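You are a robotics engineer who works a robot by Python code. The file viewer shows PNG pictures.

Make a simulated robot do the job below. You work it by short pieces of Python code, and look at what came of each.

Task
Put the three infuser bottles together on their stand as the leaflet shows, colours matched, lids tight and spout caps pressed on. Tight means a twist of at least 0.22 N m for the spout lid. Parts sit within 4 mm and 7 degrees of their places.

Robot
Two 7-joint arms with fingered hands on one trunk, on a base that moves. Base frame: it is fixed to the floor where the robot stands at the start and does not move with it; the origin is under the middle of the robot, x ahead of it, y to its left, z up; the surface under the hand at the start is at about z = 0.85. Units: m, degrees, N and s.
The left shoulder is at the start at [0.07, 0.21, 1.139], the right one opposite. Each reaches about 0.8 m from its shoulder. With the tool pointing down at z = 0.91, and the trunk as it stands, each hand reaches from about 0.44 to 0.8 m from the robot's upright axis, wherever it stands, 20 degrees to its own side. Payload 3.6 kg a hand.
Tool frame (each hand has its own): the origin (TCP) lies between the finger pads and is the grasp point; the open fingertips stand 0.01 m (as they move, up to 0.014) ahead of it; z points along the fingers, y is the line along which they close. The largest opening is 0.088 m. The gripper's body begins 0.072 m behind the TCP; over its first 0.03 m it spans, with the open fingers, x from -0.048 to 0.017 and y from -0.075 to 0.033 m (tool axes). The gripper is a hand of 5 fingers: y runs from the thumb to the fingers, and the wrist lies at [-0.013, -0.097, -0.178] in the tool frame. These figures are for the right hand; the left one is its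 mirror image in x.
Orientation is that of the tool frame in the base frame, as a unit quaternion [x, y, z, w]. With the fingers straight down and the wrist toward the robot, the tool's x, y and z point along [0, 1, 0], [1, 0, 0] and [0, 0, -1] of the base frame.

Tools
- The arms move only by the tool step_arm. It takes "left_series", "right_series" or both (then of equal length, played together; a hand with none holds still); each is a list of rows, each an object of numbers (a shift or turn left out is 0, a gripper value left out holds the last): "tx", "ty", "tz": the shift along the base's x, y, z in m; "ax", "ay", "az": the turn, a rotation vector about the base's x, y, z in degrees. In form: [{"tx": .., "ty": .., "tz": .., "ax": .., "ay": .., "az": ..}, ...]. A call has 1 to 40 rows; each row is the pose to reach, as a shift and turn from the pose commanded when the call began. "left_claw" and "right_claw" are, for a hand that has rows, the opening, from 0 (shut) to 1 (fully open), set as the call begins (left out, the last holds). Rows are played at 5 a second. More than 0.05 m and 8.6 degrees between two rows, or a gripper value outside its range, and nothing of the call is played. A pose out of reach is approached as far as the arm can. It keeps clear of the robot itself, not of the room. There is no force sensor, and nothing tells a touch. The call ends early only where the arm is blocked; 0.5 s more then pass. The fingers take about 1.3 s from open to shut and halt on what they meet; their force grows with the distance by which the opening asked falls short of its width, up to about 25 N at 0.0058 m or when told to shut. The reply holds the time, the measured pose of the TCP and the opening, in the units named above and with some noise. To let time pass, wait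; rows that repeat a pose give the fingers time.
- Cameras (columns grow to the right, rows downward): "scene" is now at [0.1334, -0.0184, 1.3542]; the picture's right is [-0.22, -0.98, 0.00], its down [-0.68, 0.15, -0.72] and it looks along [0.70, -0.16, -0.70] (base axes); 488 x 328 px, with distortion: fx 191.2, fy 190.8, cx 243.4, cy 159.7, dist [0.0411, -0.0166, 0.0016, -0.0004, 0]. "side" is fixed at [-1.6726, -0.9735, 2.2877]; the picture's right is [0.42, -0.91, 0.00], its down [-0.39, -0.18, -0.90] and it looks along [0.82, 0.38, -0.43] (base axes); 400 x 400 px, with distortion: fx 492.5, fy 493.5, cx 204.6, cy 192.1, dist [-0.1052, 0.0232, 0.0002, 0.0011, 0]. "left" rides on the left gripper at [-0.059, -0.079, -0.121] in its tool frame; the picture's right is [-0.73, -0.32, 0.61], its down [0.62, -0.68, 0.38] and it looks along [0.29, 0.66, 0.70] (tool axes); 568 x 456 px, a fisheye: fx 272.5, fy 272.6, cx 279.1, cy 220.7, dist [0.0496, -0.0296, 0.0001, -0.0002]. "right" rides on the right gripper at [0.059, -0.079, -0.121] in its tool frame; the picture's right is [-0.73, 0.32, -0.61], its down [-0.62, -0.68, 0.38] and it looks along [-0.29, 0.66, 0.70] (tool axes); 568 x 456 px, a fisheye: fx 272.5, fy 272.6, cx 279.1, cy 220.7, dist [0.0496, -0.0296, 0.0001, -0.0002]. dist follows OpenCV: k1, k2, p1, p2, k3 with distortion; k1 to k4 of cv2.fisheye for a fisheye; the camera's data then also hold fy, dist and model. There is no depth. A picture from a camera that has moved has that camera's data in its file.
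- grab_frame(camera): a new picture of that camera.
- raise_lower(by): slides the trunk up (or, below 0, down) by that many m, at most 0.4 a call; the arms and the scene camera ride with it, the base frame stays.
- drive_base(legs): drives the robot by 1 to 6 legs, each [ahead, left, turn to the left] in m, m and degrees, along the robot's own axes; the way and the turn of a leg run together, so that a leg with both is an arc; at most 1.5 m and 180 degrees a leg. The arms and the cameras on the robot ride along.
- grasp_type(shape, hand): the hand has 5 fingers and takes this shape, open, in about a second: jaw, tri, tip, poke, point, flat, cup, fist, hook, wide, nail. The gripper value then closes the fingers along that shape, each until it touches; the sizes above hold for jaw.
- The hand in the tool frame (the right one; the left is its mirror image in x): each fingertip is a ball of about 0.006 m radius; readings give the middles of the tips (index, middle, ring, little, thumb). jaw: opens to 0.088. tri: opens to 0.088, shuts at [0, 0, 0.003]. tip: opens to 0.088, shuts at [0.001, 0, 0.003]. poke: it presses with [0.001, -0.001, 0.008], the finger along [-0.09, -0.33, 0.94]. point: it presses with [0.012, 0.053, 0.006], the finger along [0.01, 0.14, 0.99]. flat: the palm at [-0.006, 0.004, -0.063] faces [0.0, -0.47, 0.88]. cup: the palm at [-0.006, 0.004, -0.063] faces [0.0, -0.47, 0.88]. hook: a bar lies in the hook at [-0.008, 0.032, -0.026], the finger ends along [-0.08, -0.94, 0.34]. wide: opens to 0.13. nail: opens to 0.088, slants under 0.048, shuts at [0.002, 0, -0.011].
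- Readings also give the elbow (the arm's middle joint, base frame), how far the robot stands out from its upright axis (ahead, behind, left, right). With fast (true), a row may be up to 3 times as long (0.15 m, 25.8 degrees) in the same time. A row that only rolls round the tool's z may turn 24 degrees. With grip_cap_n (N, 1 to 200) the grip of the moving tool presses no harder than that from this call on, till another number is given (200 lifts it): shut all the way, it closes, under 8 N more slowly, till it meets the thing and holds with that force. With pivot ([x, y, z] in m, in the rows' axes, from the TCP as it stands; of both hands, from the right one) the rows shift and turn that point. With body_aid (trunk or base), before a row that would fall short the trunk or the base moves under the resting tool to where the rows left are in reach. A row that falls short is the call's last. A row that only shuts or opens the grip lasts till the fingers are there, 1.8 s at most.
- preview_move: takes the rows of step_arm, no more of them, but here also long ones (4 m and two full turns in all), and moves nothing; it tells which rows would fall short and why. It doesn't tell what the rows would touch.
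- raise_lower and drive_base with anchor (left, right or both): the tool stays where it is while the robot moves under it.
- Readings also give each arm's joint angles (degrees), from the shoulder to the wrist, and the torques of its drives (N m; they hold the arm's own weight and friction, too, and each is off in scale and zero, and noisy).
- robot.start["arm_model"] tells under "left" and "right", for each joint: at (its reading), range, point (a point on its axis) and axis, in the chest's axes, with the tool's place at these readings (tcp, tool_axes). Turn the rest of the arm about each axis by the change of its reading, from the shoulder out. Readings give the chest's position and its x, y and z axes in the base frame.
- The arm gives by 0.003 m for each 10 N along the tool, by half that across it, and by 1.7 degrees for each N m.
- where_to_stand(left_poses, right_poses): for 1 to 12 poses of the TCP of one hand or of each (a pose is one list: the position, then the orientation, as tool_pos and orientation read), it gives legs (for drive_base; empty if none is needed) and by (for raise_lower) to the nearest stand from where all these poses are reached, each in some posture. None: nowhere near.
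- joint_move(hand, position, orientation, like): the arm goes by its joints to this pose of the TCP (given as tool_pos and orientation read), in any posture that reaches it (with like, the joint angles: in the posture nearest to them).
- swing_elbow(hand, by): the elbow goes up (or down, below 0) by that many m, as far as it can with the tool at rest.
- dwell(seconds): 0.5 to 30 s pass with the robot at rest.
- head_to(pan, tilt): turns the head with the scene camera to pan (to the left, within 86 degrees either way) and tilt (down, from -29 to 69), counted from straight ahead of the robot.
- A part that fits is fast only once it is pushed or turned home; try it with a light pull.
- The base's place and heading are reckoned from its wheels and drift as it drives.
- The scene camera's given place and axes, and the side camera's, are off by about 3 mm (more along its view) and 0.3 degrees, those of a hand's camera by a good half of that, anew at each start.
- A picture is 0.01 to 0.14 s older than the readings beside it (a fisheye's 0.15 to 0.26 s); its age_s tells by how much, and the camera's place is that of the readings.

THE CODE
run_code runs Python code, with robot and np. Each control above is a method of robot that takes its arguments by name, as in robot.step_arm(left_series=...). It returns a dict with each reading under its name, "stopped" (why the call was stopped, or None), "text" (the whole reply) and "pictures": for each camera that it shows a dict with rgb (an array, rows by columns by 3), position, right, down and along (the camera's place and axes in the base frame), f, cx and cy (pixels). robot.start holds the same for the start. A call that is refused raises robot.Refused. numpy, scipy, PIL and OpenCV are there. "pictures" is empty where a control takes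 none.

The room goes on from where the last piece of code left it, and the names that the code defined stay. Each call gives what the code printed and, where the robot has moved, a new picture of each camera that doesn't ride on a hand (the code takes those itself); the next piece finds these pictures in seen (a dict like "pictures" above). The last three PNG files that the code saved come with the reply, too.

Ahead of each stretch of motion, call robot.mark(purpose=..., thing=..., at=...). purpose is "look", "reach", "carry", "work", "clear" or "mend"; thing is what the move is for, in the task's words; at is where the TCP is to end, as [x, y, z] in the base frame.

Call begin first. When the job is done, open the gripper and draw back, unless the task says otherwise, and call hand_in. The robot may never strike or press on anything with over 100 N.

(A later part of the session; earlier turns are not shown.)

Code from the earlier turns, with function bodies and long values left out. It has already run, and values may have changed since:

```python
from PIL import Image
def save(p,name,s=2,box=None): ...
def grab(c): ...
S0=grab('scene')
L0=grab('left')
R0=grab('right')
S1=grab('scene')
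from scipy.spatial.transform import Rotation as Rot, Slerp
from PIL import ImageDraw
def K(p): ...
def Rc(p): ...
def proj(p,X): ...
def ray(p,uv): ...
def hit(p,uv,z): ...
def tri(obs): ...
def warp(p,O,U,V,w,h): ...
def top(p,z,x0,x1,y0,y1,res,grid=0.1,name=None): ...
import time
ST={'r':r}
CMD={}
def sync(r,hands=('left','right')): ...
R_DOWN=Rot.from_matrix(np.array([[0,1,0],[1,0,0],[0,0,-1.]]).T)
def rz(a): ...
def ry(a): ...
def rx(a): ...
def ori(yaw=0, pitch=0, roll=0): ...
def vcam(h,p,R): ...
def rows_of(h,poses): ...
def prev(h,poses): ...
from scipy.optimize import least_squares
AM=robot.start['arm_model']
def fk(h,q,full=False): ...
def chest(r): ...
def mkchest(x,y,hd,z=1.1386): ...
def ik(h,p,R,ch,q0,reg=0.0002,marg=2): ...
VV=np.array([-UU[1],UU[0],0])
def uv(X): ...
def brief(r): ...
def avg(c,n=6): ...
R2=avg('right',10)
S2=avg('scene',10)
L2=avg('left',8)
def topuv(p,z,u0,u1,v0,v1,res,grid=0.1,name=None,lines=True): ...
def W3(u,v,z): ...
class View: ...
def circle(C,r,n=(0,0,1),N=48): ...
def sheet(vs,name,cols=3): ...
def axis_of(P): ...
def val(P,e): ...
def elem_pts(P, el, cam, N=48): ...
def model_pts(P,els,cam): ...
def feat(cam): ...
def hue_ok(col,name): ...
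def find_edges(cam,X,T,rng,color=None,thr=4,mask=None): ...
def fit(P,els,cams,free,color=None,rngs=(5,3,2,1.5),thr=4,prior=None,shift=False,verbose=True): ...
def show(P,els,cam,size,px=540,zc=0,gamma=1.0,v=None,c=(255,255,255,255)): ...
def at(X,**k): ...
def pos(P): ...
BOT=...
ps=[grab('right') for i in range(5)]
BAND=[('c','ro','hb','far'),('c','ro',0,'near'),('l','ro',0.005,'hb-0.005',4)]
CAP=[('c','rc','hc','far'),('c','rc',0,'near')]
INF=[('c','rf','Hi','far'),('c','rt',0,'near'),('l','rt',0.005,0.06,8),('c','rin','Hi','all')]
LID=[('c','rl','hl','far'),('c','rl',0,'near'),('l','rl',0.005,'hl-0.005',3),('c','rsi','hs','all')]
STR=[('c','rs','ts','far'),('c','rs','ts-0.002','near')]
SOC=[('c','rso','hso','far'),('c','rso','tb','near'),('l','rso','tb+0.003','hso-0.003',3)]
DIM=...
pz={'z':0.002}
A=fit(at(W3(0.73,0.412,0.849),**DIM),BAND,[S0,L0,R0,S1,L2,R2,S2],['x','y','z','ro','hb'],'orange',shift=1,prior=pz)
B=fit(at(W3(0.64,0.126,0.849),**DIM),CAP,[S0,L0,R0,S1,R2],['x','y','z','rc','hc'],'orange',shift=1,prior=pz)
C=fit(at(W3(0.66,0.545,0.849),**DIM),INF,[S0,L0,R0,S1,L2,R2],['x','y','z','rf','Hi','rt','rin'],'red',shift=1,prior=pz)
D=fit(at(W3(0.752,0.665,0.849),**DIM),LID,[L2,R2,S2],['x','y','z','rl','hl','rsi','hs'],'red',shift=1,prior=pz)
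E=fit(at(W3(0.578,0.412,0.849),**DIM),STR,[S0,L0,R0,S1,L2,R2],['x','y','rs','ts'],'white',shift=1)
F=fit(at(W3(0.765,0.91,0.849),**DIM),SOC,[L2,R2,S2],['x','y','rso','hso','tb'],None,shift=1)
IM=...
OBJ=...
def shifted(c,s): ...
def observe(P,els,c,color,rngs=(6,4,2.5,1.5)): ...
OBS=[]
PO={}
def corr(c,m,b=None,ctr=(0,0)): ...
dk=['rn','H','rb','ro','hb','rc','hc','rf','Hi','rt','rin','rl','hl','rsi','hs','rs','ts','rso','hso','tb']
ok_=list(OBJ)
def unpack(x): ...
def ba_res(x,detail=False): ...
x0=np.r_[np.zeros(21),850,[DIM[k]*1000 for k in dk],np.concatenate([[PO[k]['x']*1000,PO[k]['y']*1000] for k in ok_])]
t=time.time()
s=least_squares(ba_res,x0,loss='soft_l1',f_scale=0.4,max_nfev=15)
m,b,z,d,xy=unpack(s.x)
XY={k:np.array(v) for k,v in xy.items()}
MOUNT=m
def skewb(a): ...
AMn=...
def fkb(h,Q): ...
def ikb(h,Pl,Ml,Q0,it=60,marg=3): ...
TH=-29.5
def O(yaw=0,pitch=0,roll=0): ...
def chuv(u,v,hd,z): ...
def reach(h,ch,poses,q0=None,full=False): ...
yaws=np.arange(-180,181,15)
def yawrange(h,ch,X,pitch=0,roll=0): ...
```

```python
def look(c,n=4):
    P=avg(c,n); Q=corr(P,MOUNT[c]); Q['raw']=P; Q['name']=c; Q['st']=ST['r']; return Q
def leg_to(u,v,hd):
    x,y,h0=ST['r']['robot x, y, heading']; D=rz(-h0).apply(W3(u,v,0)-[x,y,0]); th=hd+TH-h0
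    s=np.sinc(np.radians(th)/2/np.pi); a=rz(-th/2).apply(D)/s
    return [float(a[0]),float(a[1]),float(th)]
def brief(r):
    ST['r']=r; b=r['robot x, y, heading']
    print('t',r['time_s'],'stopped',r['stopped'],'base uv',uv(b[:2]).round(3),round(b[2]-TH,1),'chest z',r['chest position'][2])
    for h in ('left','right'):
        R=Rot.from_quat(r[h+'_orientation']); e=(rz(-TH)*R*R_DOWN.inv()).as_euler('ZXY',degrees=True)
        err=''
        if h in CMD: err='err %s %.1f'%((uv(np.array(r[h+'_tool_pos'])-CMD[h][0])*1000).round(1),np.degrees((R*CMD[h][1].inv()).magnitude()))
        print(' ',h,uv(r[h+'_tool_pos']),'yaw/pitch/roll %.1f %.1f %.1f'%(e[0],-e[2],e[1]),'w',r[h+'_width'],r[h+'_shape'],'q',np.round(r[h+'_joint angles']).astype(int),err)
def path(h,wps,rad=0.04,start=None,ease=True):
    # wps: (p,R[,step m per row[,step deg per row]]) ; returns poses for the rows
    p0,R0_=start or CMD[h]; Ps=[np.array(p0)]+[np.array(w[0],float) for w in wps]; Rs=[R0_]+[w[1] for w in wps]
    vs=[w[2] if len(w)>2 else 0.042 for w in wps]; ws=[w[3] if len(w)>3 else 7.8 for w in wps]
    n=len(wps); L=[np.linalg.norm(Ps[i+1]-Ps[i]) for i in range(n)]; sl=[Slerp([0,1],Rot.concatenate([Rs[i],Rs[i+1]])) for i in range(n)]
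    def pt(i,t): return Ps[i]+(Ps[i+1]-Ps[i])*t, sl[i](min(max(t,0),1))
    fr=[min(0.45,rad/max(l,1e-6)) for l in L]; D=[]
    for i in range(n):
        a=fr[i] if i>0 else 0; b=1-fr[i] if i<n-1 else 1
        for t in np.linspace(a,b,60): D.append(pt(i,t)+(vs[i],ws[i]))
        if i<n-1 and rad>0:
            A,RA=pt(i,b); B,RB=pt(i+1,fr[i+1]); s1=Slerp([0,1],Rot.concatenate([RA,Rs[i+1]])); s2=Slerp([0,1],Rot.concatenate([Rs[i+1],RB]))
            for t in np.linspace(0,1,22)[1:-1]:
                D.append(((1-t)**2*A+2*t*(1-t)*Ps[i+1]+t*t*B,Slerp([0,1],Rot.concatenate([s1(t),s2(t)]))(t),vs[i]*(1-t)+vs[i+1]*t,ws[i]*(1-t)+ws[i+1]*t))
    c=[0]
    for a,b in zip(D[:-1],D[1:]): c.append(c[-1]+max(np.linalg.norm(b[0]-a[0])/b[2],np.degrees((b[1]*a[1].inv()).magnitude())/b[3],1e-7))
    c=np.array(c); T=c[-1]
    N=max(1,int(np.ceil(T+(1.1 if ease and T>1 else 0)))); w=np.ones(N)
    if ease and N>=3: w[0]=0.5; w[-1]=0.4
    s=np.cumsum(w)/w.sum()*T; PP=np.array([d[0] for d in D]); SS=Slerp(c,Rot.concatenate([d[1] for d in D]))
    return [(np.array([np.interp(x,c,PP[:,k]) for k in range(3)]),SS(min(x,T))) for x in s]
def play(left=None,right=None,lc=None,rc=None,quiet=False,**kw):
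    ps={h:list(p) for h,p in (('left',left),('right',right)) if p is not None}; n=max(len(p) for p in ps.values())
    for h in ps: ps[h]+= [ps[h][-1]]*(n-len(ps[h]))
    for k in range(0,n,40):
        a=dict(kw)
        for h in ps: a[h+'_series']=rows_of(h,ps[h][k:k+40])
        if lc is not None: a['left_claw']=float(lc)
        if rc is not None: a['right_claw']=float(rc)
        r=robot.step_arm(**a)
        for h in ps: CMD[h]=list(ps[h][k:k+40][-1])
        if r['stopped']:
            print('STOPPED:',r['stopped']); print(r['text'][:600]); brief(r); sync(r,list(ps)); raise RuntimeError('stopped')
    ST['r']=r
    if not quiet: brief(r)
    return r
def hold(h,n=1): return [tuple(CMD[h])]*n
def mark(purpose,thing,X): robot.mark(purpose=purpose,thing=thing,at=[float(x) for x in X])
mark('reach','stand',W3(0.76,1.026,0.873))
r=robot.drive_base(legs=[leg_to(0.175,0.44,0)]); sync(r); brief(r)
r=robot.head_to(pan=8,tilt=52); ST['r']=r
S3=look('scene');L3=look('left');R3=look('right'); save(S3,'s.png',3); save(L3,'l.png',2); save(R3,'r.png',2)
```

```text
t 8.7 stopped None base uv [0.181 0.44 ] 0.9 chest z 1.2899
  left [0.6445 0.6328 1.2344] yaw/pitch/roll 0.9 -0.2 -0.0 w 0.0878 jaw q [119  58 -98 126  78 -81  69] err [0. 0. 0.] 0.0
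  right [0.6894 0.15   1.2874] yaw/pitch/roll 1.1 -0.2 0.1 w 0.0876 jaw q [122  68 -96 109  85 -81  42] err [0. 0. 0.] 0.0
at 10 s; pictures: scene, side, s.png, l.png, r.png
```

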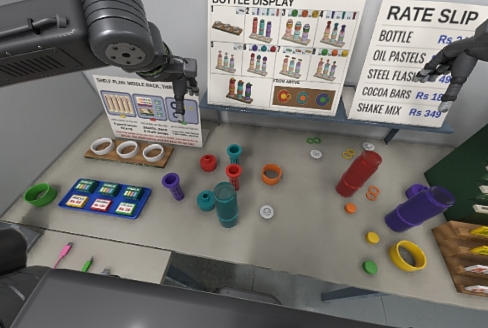

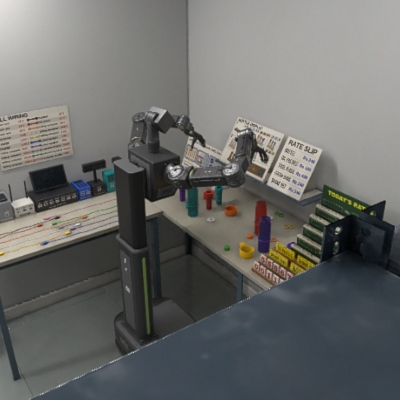

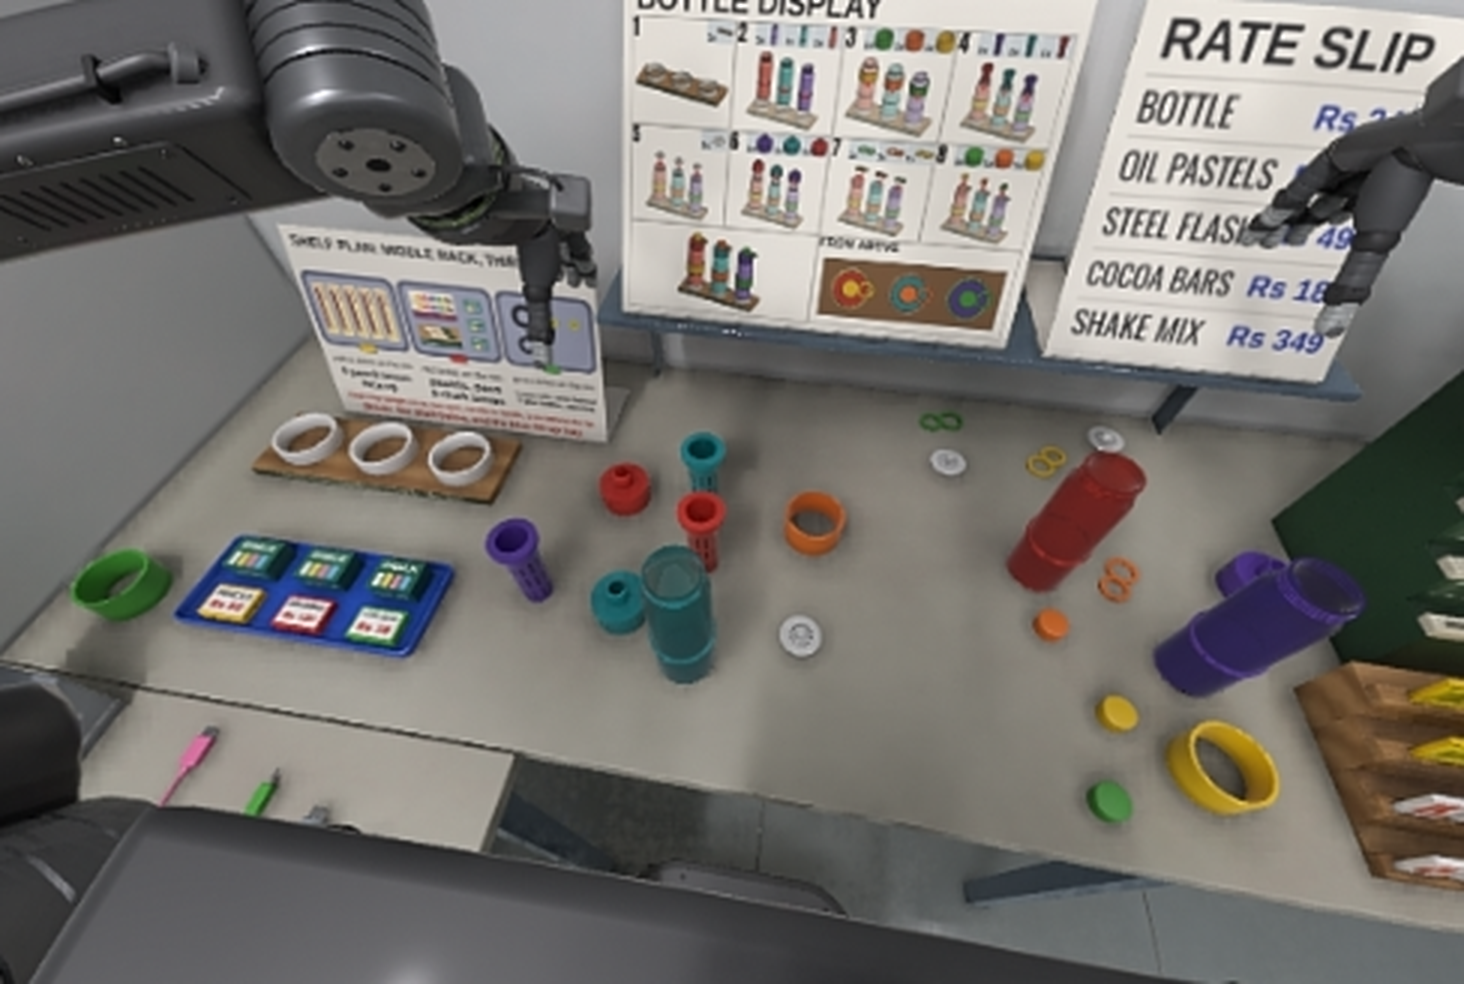

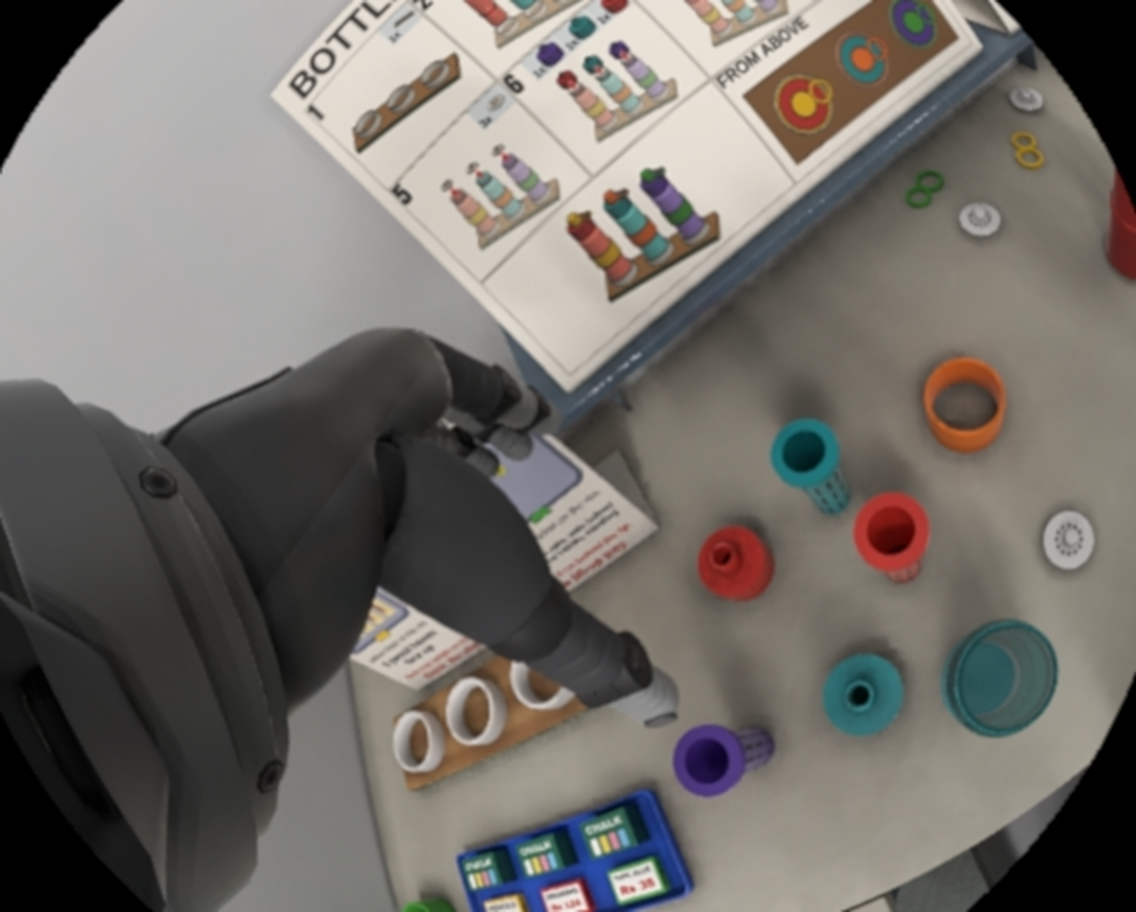

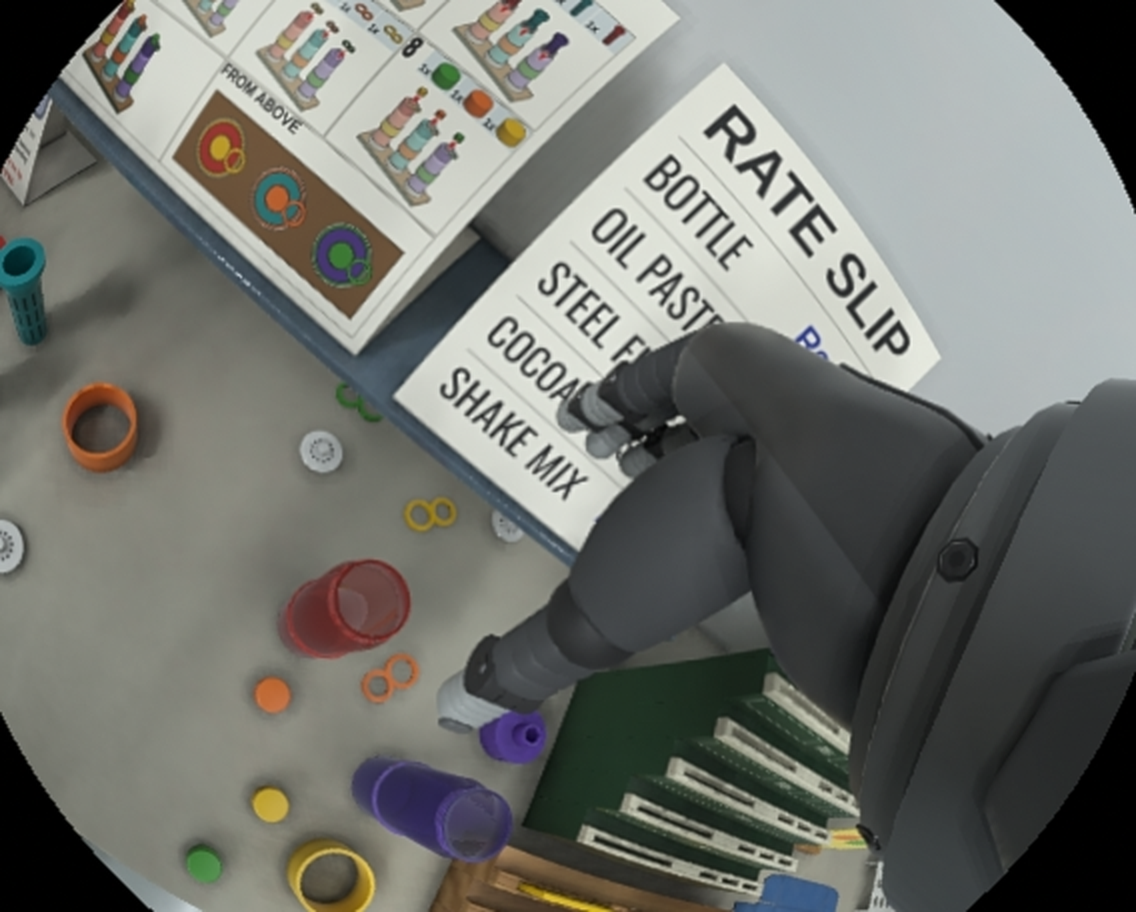

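```python
import re
PAR={};PRI={}
def par(k,v=0.,sg=None):
    if k not in PAR: PAR[k]=float(v); PRI[k]=(float(v),sg)
for n,(a,b_) in {'scene':(0.003,0.3),'left':(0.0018,0.2),'right':(0.0018,0.2)}.items():
    for i in range(6): par(f'm.{n}.{i}',0,(a*(1.5 if i==2 else 1)) if i<3 else np.radians(b_)); PAR[f'm.{n}.{i}']=float(MOUNT[n][i])
    par(f'm.{n}.cx',0,0.4); par(f'm.{n}.cy',0,0.4); par(f'm.{n}.f',0,0.001)
for k,v in DIM.items(): par('d.'+k,v,0.01)
par('zt',0.847,0.01)
IMG={};OB=[]
def add_img(key,raw,name,stance,ctr):
    IMG[key]=(raw,name,stance,ctr); feat(raw)
    for i,sg in enumerate((0.005,0.005,np.radians(0.5))): par(f's.{stance}.{i}',0,sg if stance!=REF else 1e-6)
    for i in range(6): par(f'i.{key}.{i}',0,0.0003 if i<3 else np.radians(0.04))
REF=2
def camkeys(key):
    raw,n,s,ctr=IMG[key]
    return [f'm.{n}.{i}' for i in (0,1,2,3,4,5,'cx','cy','f')]+[f's.{s}.{i}' for i in range(3)]+[f'i.{key}.{i}' for i in range(6)]
def intr(c,n,P):
    c['cx']+=P[f'm.{n}.cx']; c['cy']+=P[f'm.{n}.cy']; c['f']*=1+P[f'm.{n}.f']; c['fy']*=1+P[f'm.{n}.f']; return c
def camof(key,P=None):
    P=P or PAR; raw,n,s,ctr=IMG[key]
    return intr(corr(raw,np.array([P[f'm.{n}.{i}']+P[f'i.{key}.{i}'] for i in range(6)]),np.array([P[f's.{s}.{i}'] for i in range(3)]),ctr),n,P)
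OBJ2={}
def add_obj(k,els,col,xy,z='zt'):
    OBJ2[k]=(els,col,z); par(f'o.{k}.x',xy[0],0.05); par(f'o.{k}.y',xy[1],0.05)
def dimsof(els): return sorted({w for e in els for s in e[1:4] if isinstance(s,str) for w in re.findall('[A-Za-z]+',s) if 'd.'+w in PAR})
def objof(k,P=None):
    P=P or PAR; d={q[2:]:v for q,v in P.items() if q.startswith('d.')}
    return at([P[f'o.{k}.x'],P[f'o.{k}.y'],P['zt']+(val(d,OBJ2[k][2]) if OBJ2[k][2]!='zt' else 0)],**d)
def add_obs(k,key,rngs=(5,3,2,1.5),els=None):
    els=els or OBJ2[k][0]; o=observe(objof(k),els,camof(key),OBJ2[k][1],rngs)
    OB[:]=[x for x in OB if x[:2]!=(k,key)]
    if o: OB.append((k,key,els)+o)
def ba(it=4,verbose=True):
    keys=list(PAR); ix={k:i for i,k in enumerate(keys)}; n=len(keys)
    for _ in range(it):
        Hh=np.zeros((n,n)); g=np.zeros(n); cams={}; rep=[]
        for key in {o[1] for o in OB}:
            ks=camkeys(key); cams[key]=(camof(key),[(k,camof(key,{**PAR,k:PAR[k]+1e-5})) for k in ks])
        for k,key,els,E,nn,ok in OB:
            c,cd=cams[key]; Po=objof(k); X=model_pts(Po,els,c)[0][ok]; f=lambda c,X:((proj(c,X)-E[ok])*nn[ok]).sum(1)
            e=f(c,X); ks=[q for q,_ in cd]; J=[(f(c2,X)-e)/1e-5 for _,c2 in cd]
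            for q in [f'o.{k}.x',f'o.{k}.y','zt']+['d.'+w for w in set(dimsof(els)+dimsof([('',OBJ2[k][2])]))]:
                ks.append(q); J.append((f(c,model_pts(objof(k,{**PAR,q:PAR[q]+1e-5}),els,c)[0][ok])-e)/1e-5)
            J=np.array(J).T; w=1/(1+(e/0.5)**2)/0.25**2*min(1,8/len(e)); I=[ix[q] for q in ks]
            Hh[np.ix_(I,I)]+=J.T@(J*w[:,None]); g[I]+=J.T@(w*e); rep.append((k,key,round(float(np.median(abs(e))),2)))
        for k,(v,sg) in PRI.items(): Hh[ix[k],ix[k]]+=1/sg**2; g[ix[k]]+=(PAR[k]-v)/sg**2
        dx=-np.linalg.solve(Hh,g)
        for k in keys: PAR[k]+=dx[ix[k]]
    sd_=dict(zip(keys,np.sqrt(np.diag(np.linalg.inv(Hh))))); ST['sd']=sd_
    for nme in MOUNT: MOUNT[nme]=np.array([PAR[f'm.{nme}.{i}'] for i in range(6)])
    DIM.update({q[2:]:v for q,v in PAR.items() if q.startswith('d.')})
    if verbose:
        for nme in MOUNT: print(nme,(MOUNT[nme][:3]*1000).round(1),np.degrees(MOUNT[nme][3:]).round(2),[round(PAR[f'm.{nme}.{q}'],4) for q in ('cx','cy','f')],'sd',[round(sd_[f'm.{nme}.{i}']*1000,1) for i in range(3)])
        print('zt %.4f (%.1f)'%(PAR['zt'],sd_['zt']*1000),{k:round(float(v)*1000,1) for k,v in DIM.items()})
        print('stance',{s:[round(PAR[f's.{s}.0']*1000,1),round(PAR[f's.{s}.1']*1000,1),round(float(np.degrees(PAR[f's.{s}.2'])),2)] for s in {v[2] for v in IMG.values()}})
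        print('median',np.median([x[2] for x in rep]),'worst',[x for x in rep if x[2]>0.4])
def look(c,n=4):
    P=avg(c,n); feat(P); Q=intr(corr(P,MOUNT[c]),c,PAR); Q['raw']=P; Q['name']=c; Q['st']=ST['r']; return Q
bxy=ST['r']['robot x, y, heading'][:2]
for key,(c,n,s_) in IM.items(): add_img(key,c,n,s_,(0,0) if s_==0 else (0.24,0.21))
for key,c in (('S3',S3),('L3',L3),('R3',R3)): add_img(key,c['raw'],c['name'],2,bxy)
for k,(els,col,_,ims) in OBJ.items(): add_obj(k,els,col,XY[k])
add_obj('soc_l',SOC,None,W3(0.76,1.142,0))
for k,i,E,nn,ok in OBS: OB.append((k,i,OBJ[k][0],E,nn,ok))
for k in 'bot_red bot_purple bot_teal band_orange band_yellow band_green cap_orange cap_yellow cap_green inf_red inf_purple lid_red lid_teal str1 str2 soc_r soc_m soc_l'.split(): add_obs(k,'S3')
for k in 'band_orange inf_purple inf_teal lid_red lid_teal str1 str2 str3 soc_m soc_l'.split(): add_obs(k,'L3')
for k in 'bot_red bot_purple band_orange cap_orange cap_yellow cap_green inf_teal str2 lid_purple'.split(): add_obs(k,'R3')
t=time.time(); ba(6); print(time.time()-t)
for k,key in [o[:2] for o in OB]: add_obs(k,key,(2.5,1.5))
ba(4)
print({k:uv(pos(objof(k))[:2]).round(4).tolist() for k in OBJ2})
print({key:(np.array([PAR[f'i.{key}.{i}'] for i in range(6)])*[1e3,1e3,1e3,57,57,57]).round(2).tolist() for key in IMG})
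```

```text
scene [ 0.6  0.3 -6.6] [ 0.26 -0.09 -0.21] [np.float64(-0.3719), np.float64(-0.271), np.float64(0.0001)] sd [np.float64(1.2), np.float64(1.0), np.float64(1.1)]
left [-0.5  1.3 -1.5] [0.01 0.01 0.09] [np.float64(-0.2069), np.float64(-0.0249), np.float64(-0.0001)] sd [np.float64(1.0), np.float64(1.0), np.float64(1.3)]
right [0.1 3.  2.4] [-0.34  0.14 -0.13] [np.float64(-0.2485), np.float64(-0.3193), np.float64(-0.0006)] sd [np.float64(1.1), np.float64(1.0), np.float64(1.3)]
zt 0.8478 (1.8) {'rn': 28.0, 'H': 197.3, 'rb': 32.2, 'hr': 71.0, 'rr': 35.2, 'ro': 37.1, 'hb': 37.4, 'rc': 15.8, 'hc': 18.3, 'rf': 26.9, 'Hi': 118.2, 'rt': 17.1, 'rin': 16.9, 'rl': 32.9, 'hl': 34.2, 'rsi': 8.0, 'hs': 55.5, 'rs': 23.7, 'ts': 9.0, 'rso': 40.2, 'hso': 39.5, 'tb': 18.5}
stance {0: [np.float64(3.7), np.float64(-1.1), 0.17], 1: [np.float64(1.0), np.float64(-1.8), 0.18], 2: [np.float64(-0.0), np.float64(0.0), -0.0]}
median 0.14 worst [('band_orange', 'R2', 0.44), ('band_yellow', 'R0', 0.55), ('cap_green', 'R0', 0.67), ('band_yellow', 'S3', 0.43), ('band_orange', 'L3', 0.49), ('band_orange', 'R3', 0.53), ('cap_green', 'R3', 0.74)]
12.999459981918335
scene [ 0.6  0.2 -6.5] [ 0.28 -0.1  -0.2 ] [np.float64(-0.3801), np.float64(-0.3096), np.float64(-0.0)] sd [np.float64(1.2), np.float64(1.0), np.float64(1.1)]
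left [-0.5  1.3 -2. ] [ 0.01 -0.02  0.1 ] [np.float64(-0.1749), np.float64(-0.0186), np.float64(-0.0001)] sd [np.float64(1.0), np.float64(1.0), np.float64(1.3)]
right [-0.1  3.   2.1] [-0.31  0.12 -0.11] [np.float64(-0.2406), np.float64(-0.34), np.float64(-0.0007)] sd [np.float64(1.1), np.float64(1.0), np.float64(1.3)]
zt 0.8490 (1.8) {'rn': 27.9, 'H': 196.9, 'rb': 32.2, 'hr': 72.1, 'rr': 35.4, 'ro': 37.5, 'hb': 36.8, 'rc': 15.9, 'hc': 17.8, 'rf': 26.8, 'Hi': 118.0, 'rt': 17.1, 'rin': 16.9, 'rl': 32.9, 'hl': 34.1, 'rsi': 8.0, 'hs': 55.3, 'rs': 23.6, 'ts': 8.9, 'rso': 40.1, 'hso': 39.5, 'tb': 18.4}
stance {0: [np.float64(4.4), np.float64(-1.0), 0.18], 1: [np.float64(1.1), np.float64(-2.0), 0.18], 2: [np.float64(-0.0), np.float64(0.0), -0.0]}
median 0.14 worst [('cap_green', 'R0', 0.64), ('band_orange', 'R3', 0.49), ('cap_green', 'R3', 0.66)]
{'bot_red': [0.7221, 0.1295], 'bot_purple': [0.619, -0.0163], 'bot_teal': [0.5395, 0.5418], 'band_orange': [0.734, 0.4102], 'band_yellow': [0.5095, -0.0034], 'band_green': [0.5167, 1.219], 'cap_orange': [0.642, 0.1261], 'cap_yellow': [0.5495, 0.0777], 'cap_green': [0.4618, 0.1055], 'inf_red': [0.6639, 0.544], 'inf_teal': [0.7546, 0.5598], 'inf_purple': [0.5941, 0.7396], 'lid_red': [0.7507, 0.6706], 'lid_teal': [0.5848, 0.63], 'lid_purple': [0.7351, -0.1204], 'str1': [0.5819, 0.4138], 'str2': [0.8803, 0.2254], 'str3': [0.9628, -0.0067], 'soc_r': [0.76, 0.909], 'soc_m': [0.7606, 1.0243], 'soc_l': [0.7612, 1.139]}
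{'S0': [-0.08, 0.07, -0.04, -0.01, -0.01, 0.01], 'S1': [0.09, 0.07, -0.04, -0.01, 0.01, 0.0], 'L0': [-0.23, -0.02, -0.17, -0.0, -0.02, -0.01], 'R0': [-0.03, 0.07, 0.32, -0.01, 0.03, -0.01], 'S2': [-0.11, -0.02, 0.15, 0.02, -0.02, 0.0], 'L2': [0.11, -0.03, -0.09, 0.02, 0.01, -0.01], 'R2': [0.18, -0.09, -0.27, 0.01, -0.0, 0.01], 'S3': [0.11, -0.12, -0.09, 0.01, 0.02, -0.02], 'L3': [0.11, 0.08, 0.23, -0.02, 0.01, 0.03], 'R3': [-0.16, 0.1, -0.03, -0.01, -0.02, -0.01]}
at 10 s; pictures: none, as the robot has not moved
```

```python
ZT=0.8495
Rg=O(35); G=W3(0.7606,1.0243,0.880)-Rg.apply([0.003,0,0])
hov=G+[0,0,0.06]
ps=path('left',[(W3(0.70,0.95,1.08),O(28)),(hov,Rg,0.035)],rad=0.08)
print(len(ps),prev('left',ps+[(G,Rg)]))
```

```text
15 every row is in reach
left fingertips at the last pose, as now bent (base frame): [[1.214, 0.516, 0.879], [1.213, 0.53, 0.878], [1.212, 0.544, 0.881], [1.209, 0.556, 0.897], [1.115, 0.511, 0.88]]
at 10 s; pictures: scene, side
```

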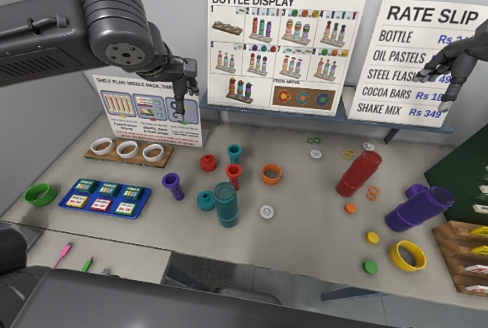

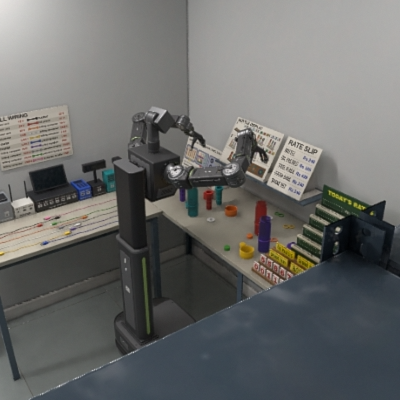

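```python
mark('reach','stand',G)
r=play(left=ps)
L4=look('left'); S4=look('scene')
SOC2=[('c','rso','hso','far'),('c','rso','tb','near'),('c','rsoi','hso','near'),('c','rsoi','tb','far')]
DIM['rsoi']=0.034
vs=[]
for k in ('soc_r','soc_m','soc_l'):
    P=objof(k); P['rsoi']=0.034; vs.append(show(P,SOC2,L4,0.13,zc=0.03))
sheet(vs,'a.png'); save(L4,'l.png',2)
```

```text
t 14.3 stopped None base uv [0.181 0.44 ] 0.9 chest z 1.2909
  left [0.7589 1.0217 0.9411] yaw/pitch/roll 34.9 0.0 0.2 w 0.0878 jaw q [  82   58 -116   52   79  -30   46] err [-3.4 -0.2  1.1] 0.2
  right [0.6879 0.1509 1.2866] yaw/pitch/roll 1.1 -0.1 0.1 w 0.0876 jaw q [122  68 -96 110  85 -81  42] err [-1.5  0.9 -0.8] 0.1
at 14 s; pictures: scene, side, a.png, l.png
```

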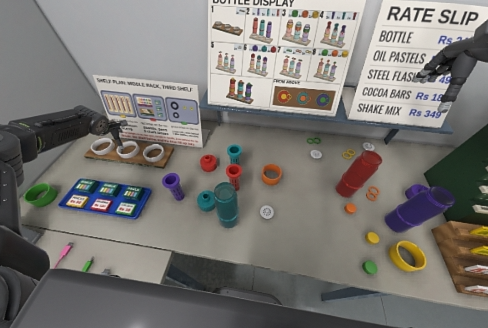

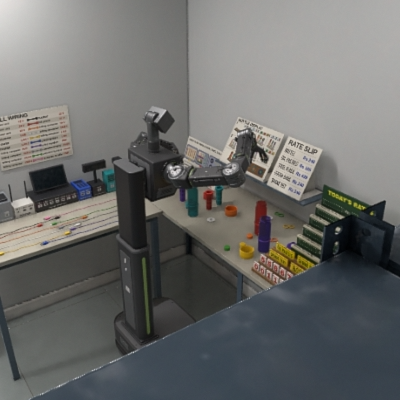

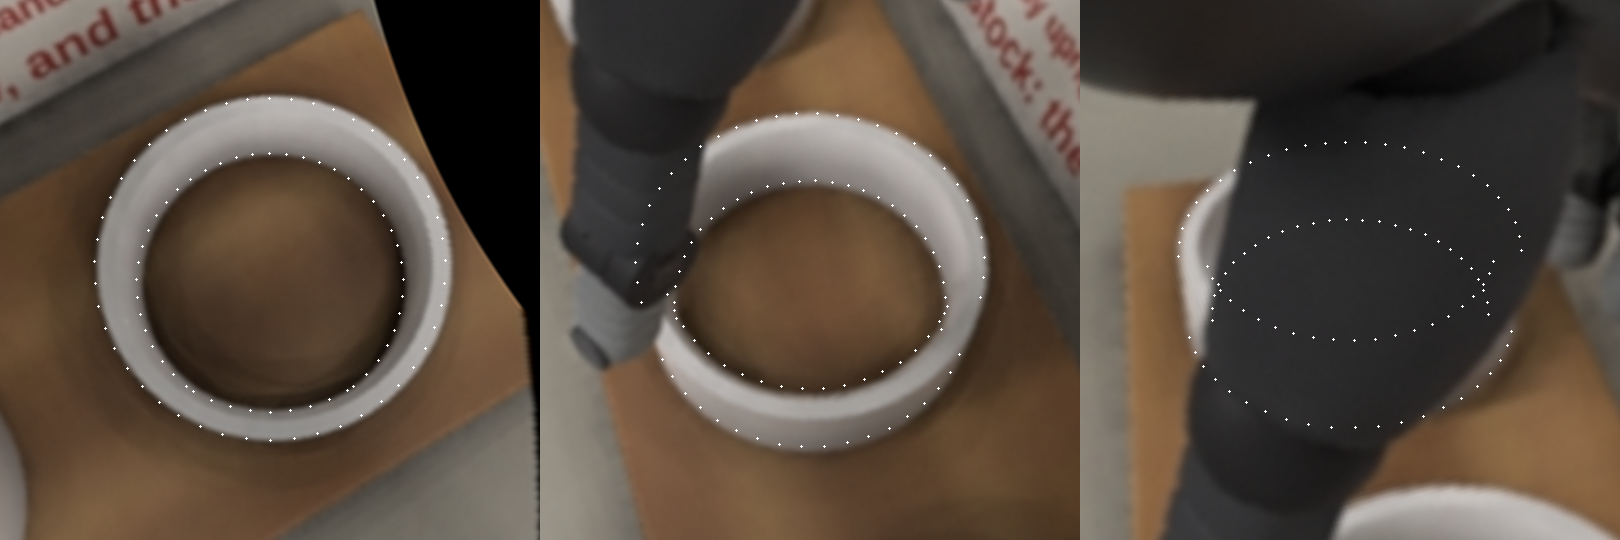

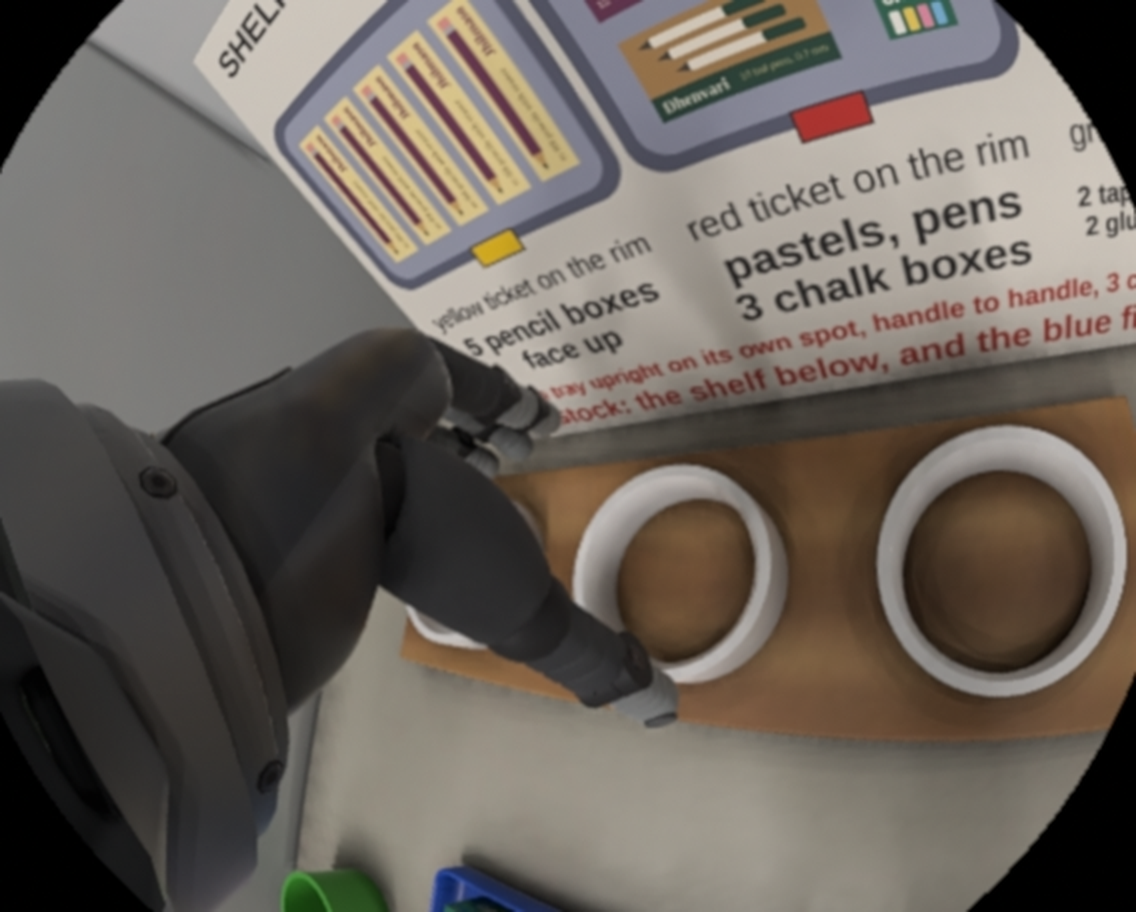

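```python
par('d.rsoi',0.034,0.01); par('d.rsob',0.033,0.01)
SOC2=[('c','rso','hso','far'),('c','rso','tb','near',0.5),('c','rsoi','hso','near',0.5),('c','rsob','tb','far',0.2)]
add_img('L4',L4['raw'],'left',2,bxy)
add_obs('soc_m','L4',els=SOC2); add_obs('soc_r','L4',els=[('c','rso','hso','all'),('c','rsob','tb','all')]); ba(3)
C=pos(objof('soc_m')); print(uv(C))
sync(ST['r'])
G=np.r_[C[:2],0.880]-Rg.apply([0.003,0,0])
r=play(left=path('left',[(G+[0,0,0.03],Rg,0.025),(G,Rg,0.015)],rad=0.01))
L5=look('left',2); save(L5,'l.png',2)
```

```text
scene [ 0.5  0.  -6.4] [ 0.3  -0.09 -0.19] [np.float64(-0.408), np.float64(-0.3128), np.float64(0.0)] sd [np.float64(1.0), np.float64(1.0), np.float64(1.1)]
left [-0.5  1.3 -2.1] [ 0.03 -0.03  0.1 ] [np.float64(-0.1515), np.float64(0.0221), np.float64(-0.0002)] sd [np.float64(0.9), np.float64(0.8), np.float64(1.1)]
right [-0.3  2.9  1.8] [-0.3   0.14 -0.09] [np.float64(-0.2133), np.float64(-0.3496), np.float64(-0.0008)] sd [np.float64(1.0), np.float64(0.9), np.float64(1.2)]
zt 0.8498 (1.5) {'rn': 27.9, 'H': 196.6, 'rb': 32.2, 'hr': 72.0, 'rr': 35.3, 'ro': 37.5, 'hb': 36.8, 'rc': 15.9, 'hc': 17.7, 'rf': 26.8, 'Hi': 117.9, 'rt': 17.0, 'rin': 16.9, 'rl': 32.8, 'hl': 34.1, 'rsi': 8.0, 'hs': 55.3, 'rs': 23.6, 'ts': 8.9, 'rso': 40.1, 'hso': 40.1, 'tb': 19.0, 'rsoi': 34.4, 'rsob': 33.4}
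stance {0: [np.float64(4.8), np.float64(-0.8), 0.18], 1: [np.float64(1.2), np.float64(-2.2), 0.18], 2: [np.float64(-0.0), np.float64(0.0), -0.0]}
median 0.14 worst [('cap_green', 'R0', 0.63), ('band_orange', 'R3', 0.46), ('cap_green', 'R3', 0.65)]
[0.7604 1.0231 0.8498]
t 15.8 stopped None base uv [0.181 0.44 ] 0.9 chest z 1.2909
  left [0.7639 1.0207 0.8799] yaw/pitch/roll 34.7 0.0 0.2 w 0.0879 jaw q [  69   49 -110   36   88  -24   36] err [ 1.8  0.1 -0.1] 0.3
  right [0.6878 0.1507 1.2867] yaw/pitch/roll 1.1 -0.1 0.1 w 0.0876 jaw q [122  68 -96 110  85 -81  42] err [-0.1 -0.2  0.1] 0.0
at 16 s; pictures: scene, side, l.png
```

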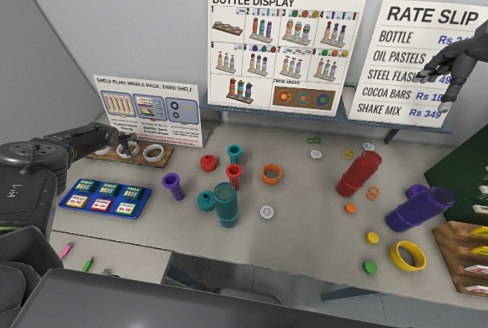

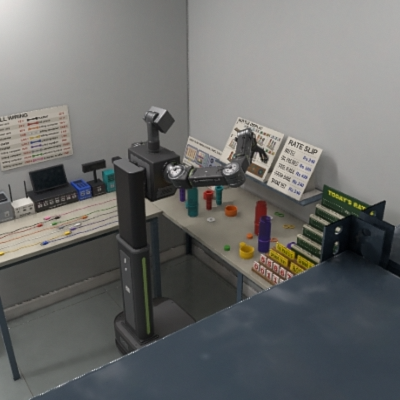

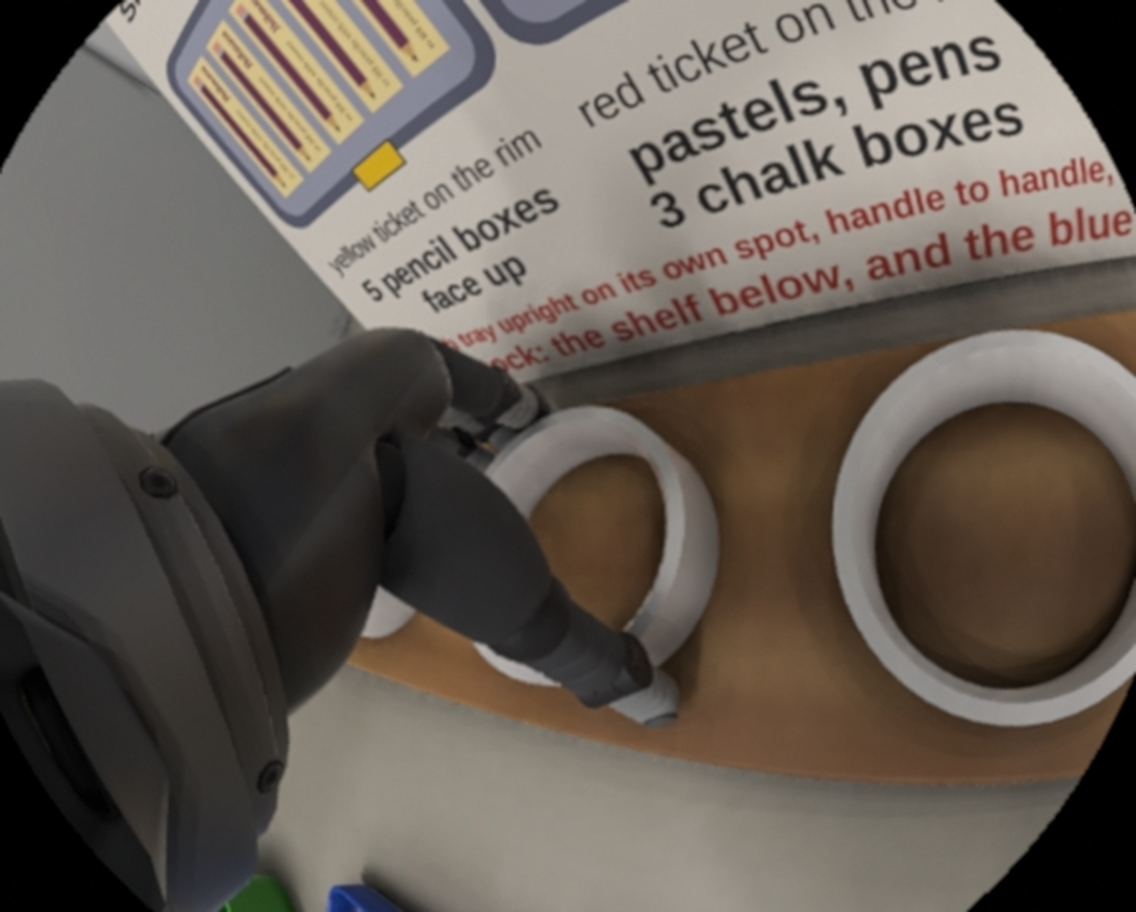

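```python
def tips(h): return np.array(ST['r'][h+'_fingertips'])
def tq(h): return np.array(ST['r'][h+'_joint torques'])
print(tq('left'))
r=play(left=hold('left'),lc=0); print(tips('left'),tq('left'))
L6=look('left',2)
mark('carry','stand',W3(0.59,0.285,0.88))
r=play(left=path('left',[(G+[0,0,0.03],Rg,0.012)])); print(tips('left'),tq('left'))
L7=look('left',2); save(L6,'a.png',1.5); save(L7,'l.png',1.5)
```

```text
[11.23  4.17  3.35 -3.06 -0.05  0.38 -0.05]
t 16.9 stopped None base uv [0.181 0.44 ] 0.9 chest z 1.2909
  left [0.7639 1.0213 0.8795] yaw/pitch/roll 34.7 0.0 0.2 w 0.0751 jaw q [  69   49 -110   36   88  -24   36] err [ 1.8  0.7 -0.5] 0.3
  right [0.688  0.1509 1.2866] yaw/pitch/roll 1.1 -0.1 0.1 w 0.0876 jaw q [122  68 -96 110  85 -81  42] err [ 0.1 -0.   0. ] 0.0
[[-0.0056  0.0422  0.0042]
 [ 0.0085  0.0413  0.0027]
 [ 0.0228  0.0382  0.0002]
 [ 0.0361  0.0392 -0.012 ]
 [-0.0002 -0.0462  0.0014]] [11.69  5.12  3.08 -2.92 -0.18  0.27 -0.01]
t 18.9 stopped None base uv [0.181 0.44 ] 0.9 chest z 1.2918
  left [0.7628 1.0209 0.9097] yaw/pitch/roll 34.9 -0.1 -0.1 w 0.0712 jaw q [  75   54 -112   45   81  -27   43] err [ 0.6  0.3 -0.3] 0.1
  right [0.688  0.1525 1.2877] yaw/pitch/roll 1.1 -0.1 0.1 w 0.0876 jaw q [122  68 -96 110  85 -81  42] err [0.1 1.6 1.1] 0.0
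[[-0.0059  0.0401  0.0036]
 [ 0.0101  0.0414  0.0033]
 [ 0.0239  0.038   0.    ]
 [ 0.0361  0.0383 -0.011 ]
 [-0.0005 -0.0421  0.0024]] [14.81  4.3   4.9  -3.47 -0.33  0.74  0.  ]
at 19 s; pictures: scene, side, a.png, l.png
```

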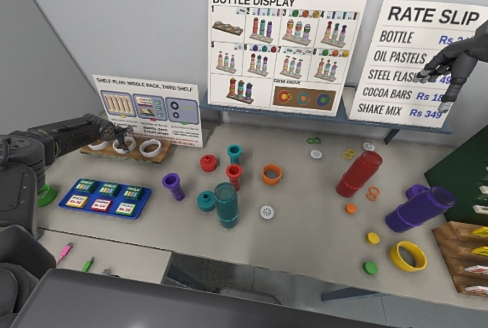

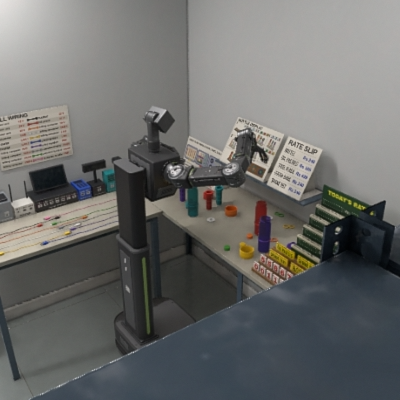

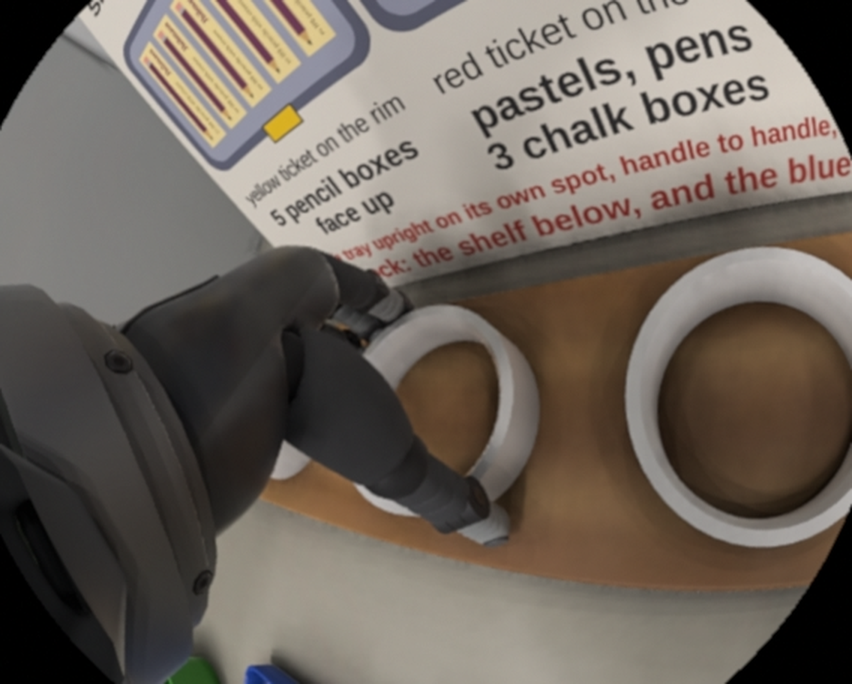

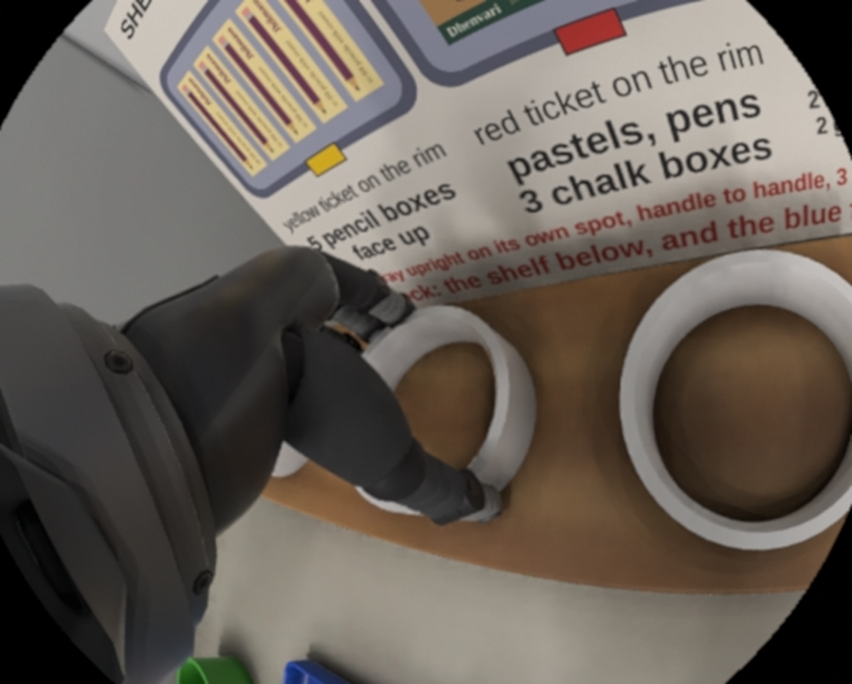

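```python
def sideview(p,u,v0,v1,z0,z1,res=0.001):
    w=int((v1-v0)/res);h=int((z1-z0)/res); im=Image.fromarray(warp(p,W3(u,v1,z1),-VV*res,[0,0,-res],w,h)); d=ImageDraw.Draw(im,'RGBA')
    for z in np.arange(np.ceil(z0/.02)*.02,z1,0.02): y=(z1-z)/res; d.line([0,y,w,y],fill=(0,255,255,70)); d.text((2,y),'%.2f'%z,fill=(255,0,0))
    for v in np.arange(np.ceil(v0/.1)*.1,v1,0.1): x=(v1-v)/res; d.line([x,0,x,h],fill=(0,255,255,70)); d.text((x,2),'%.2f'%v,fill=(255,0,0))
    return im
sheet([sideview(camof(k),0.80,-0.4,0.8,1.04,1.16,0.0008) for k in ('S0','L0','R0','R2','L3','R3','S3')],'a.png',1)
topuv(camof('S3'),ZT,0.35,1.05,-0.3,0.9,0.0008,name='b.png')
Rp=O(-55); PL=W3(0.59,0.285,0.880)-Rp.apply([0.004,0,0])
ps=path('left',[(W3(0.72,1.0,1.04),O(32),0.035),(W3(0.60,0.80,1.115),O(10),0.035,6),(W3(0.56,0.42,1.115),O(-45),0.035,6),(PL+[0,0,0.14],Rp,0.03,6),(PL+[0,0,0.03],Rp,0.03)],rad=0.06)
print(len(ps),prev('left',ps+[(PL,Rp)]))
```

```text
32 every row is in reach
left fingertips at the last pose, as now bent (base frame): [[0.649, -0.083, 0.876], [0.665, -0.082, 0.877], [0.678, -0.078, 0.88], [0.69, -0.077, 0.891], [0.647, -0.001, 0.877]]
at 19 s; pictures: scene, side, a.png, b.png
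```

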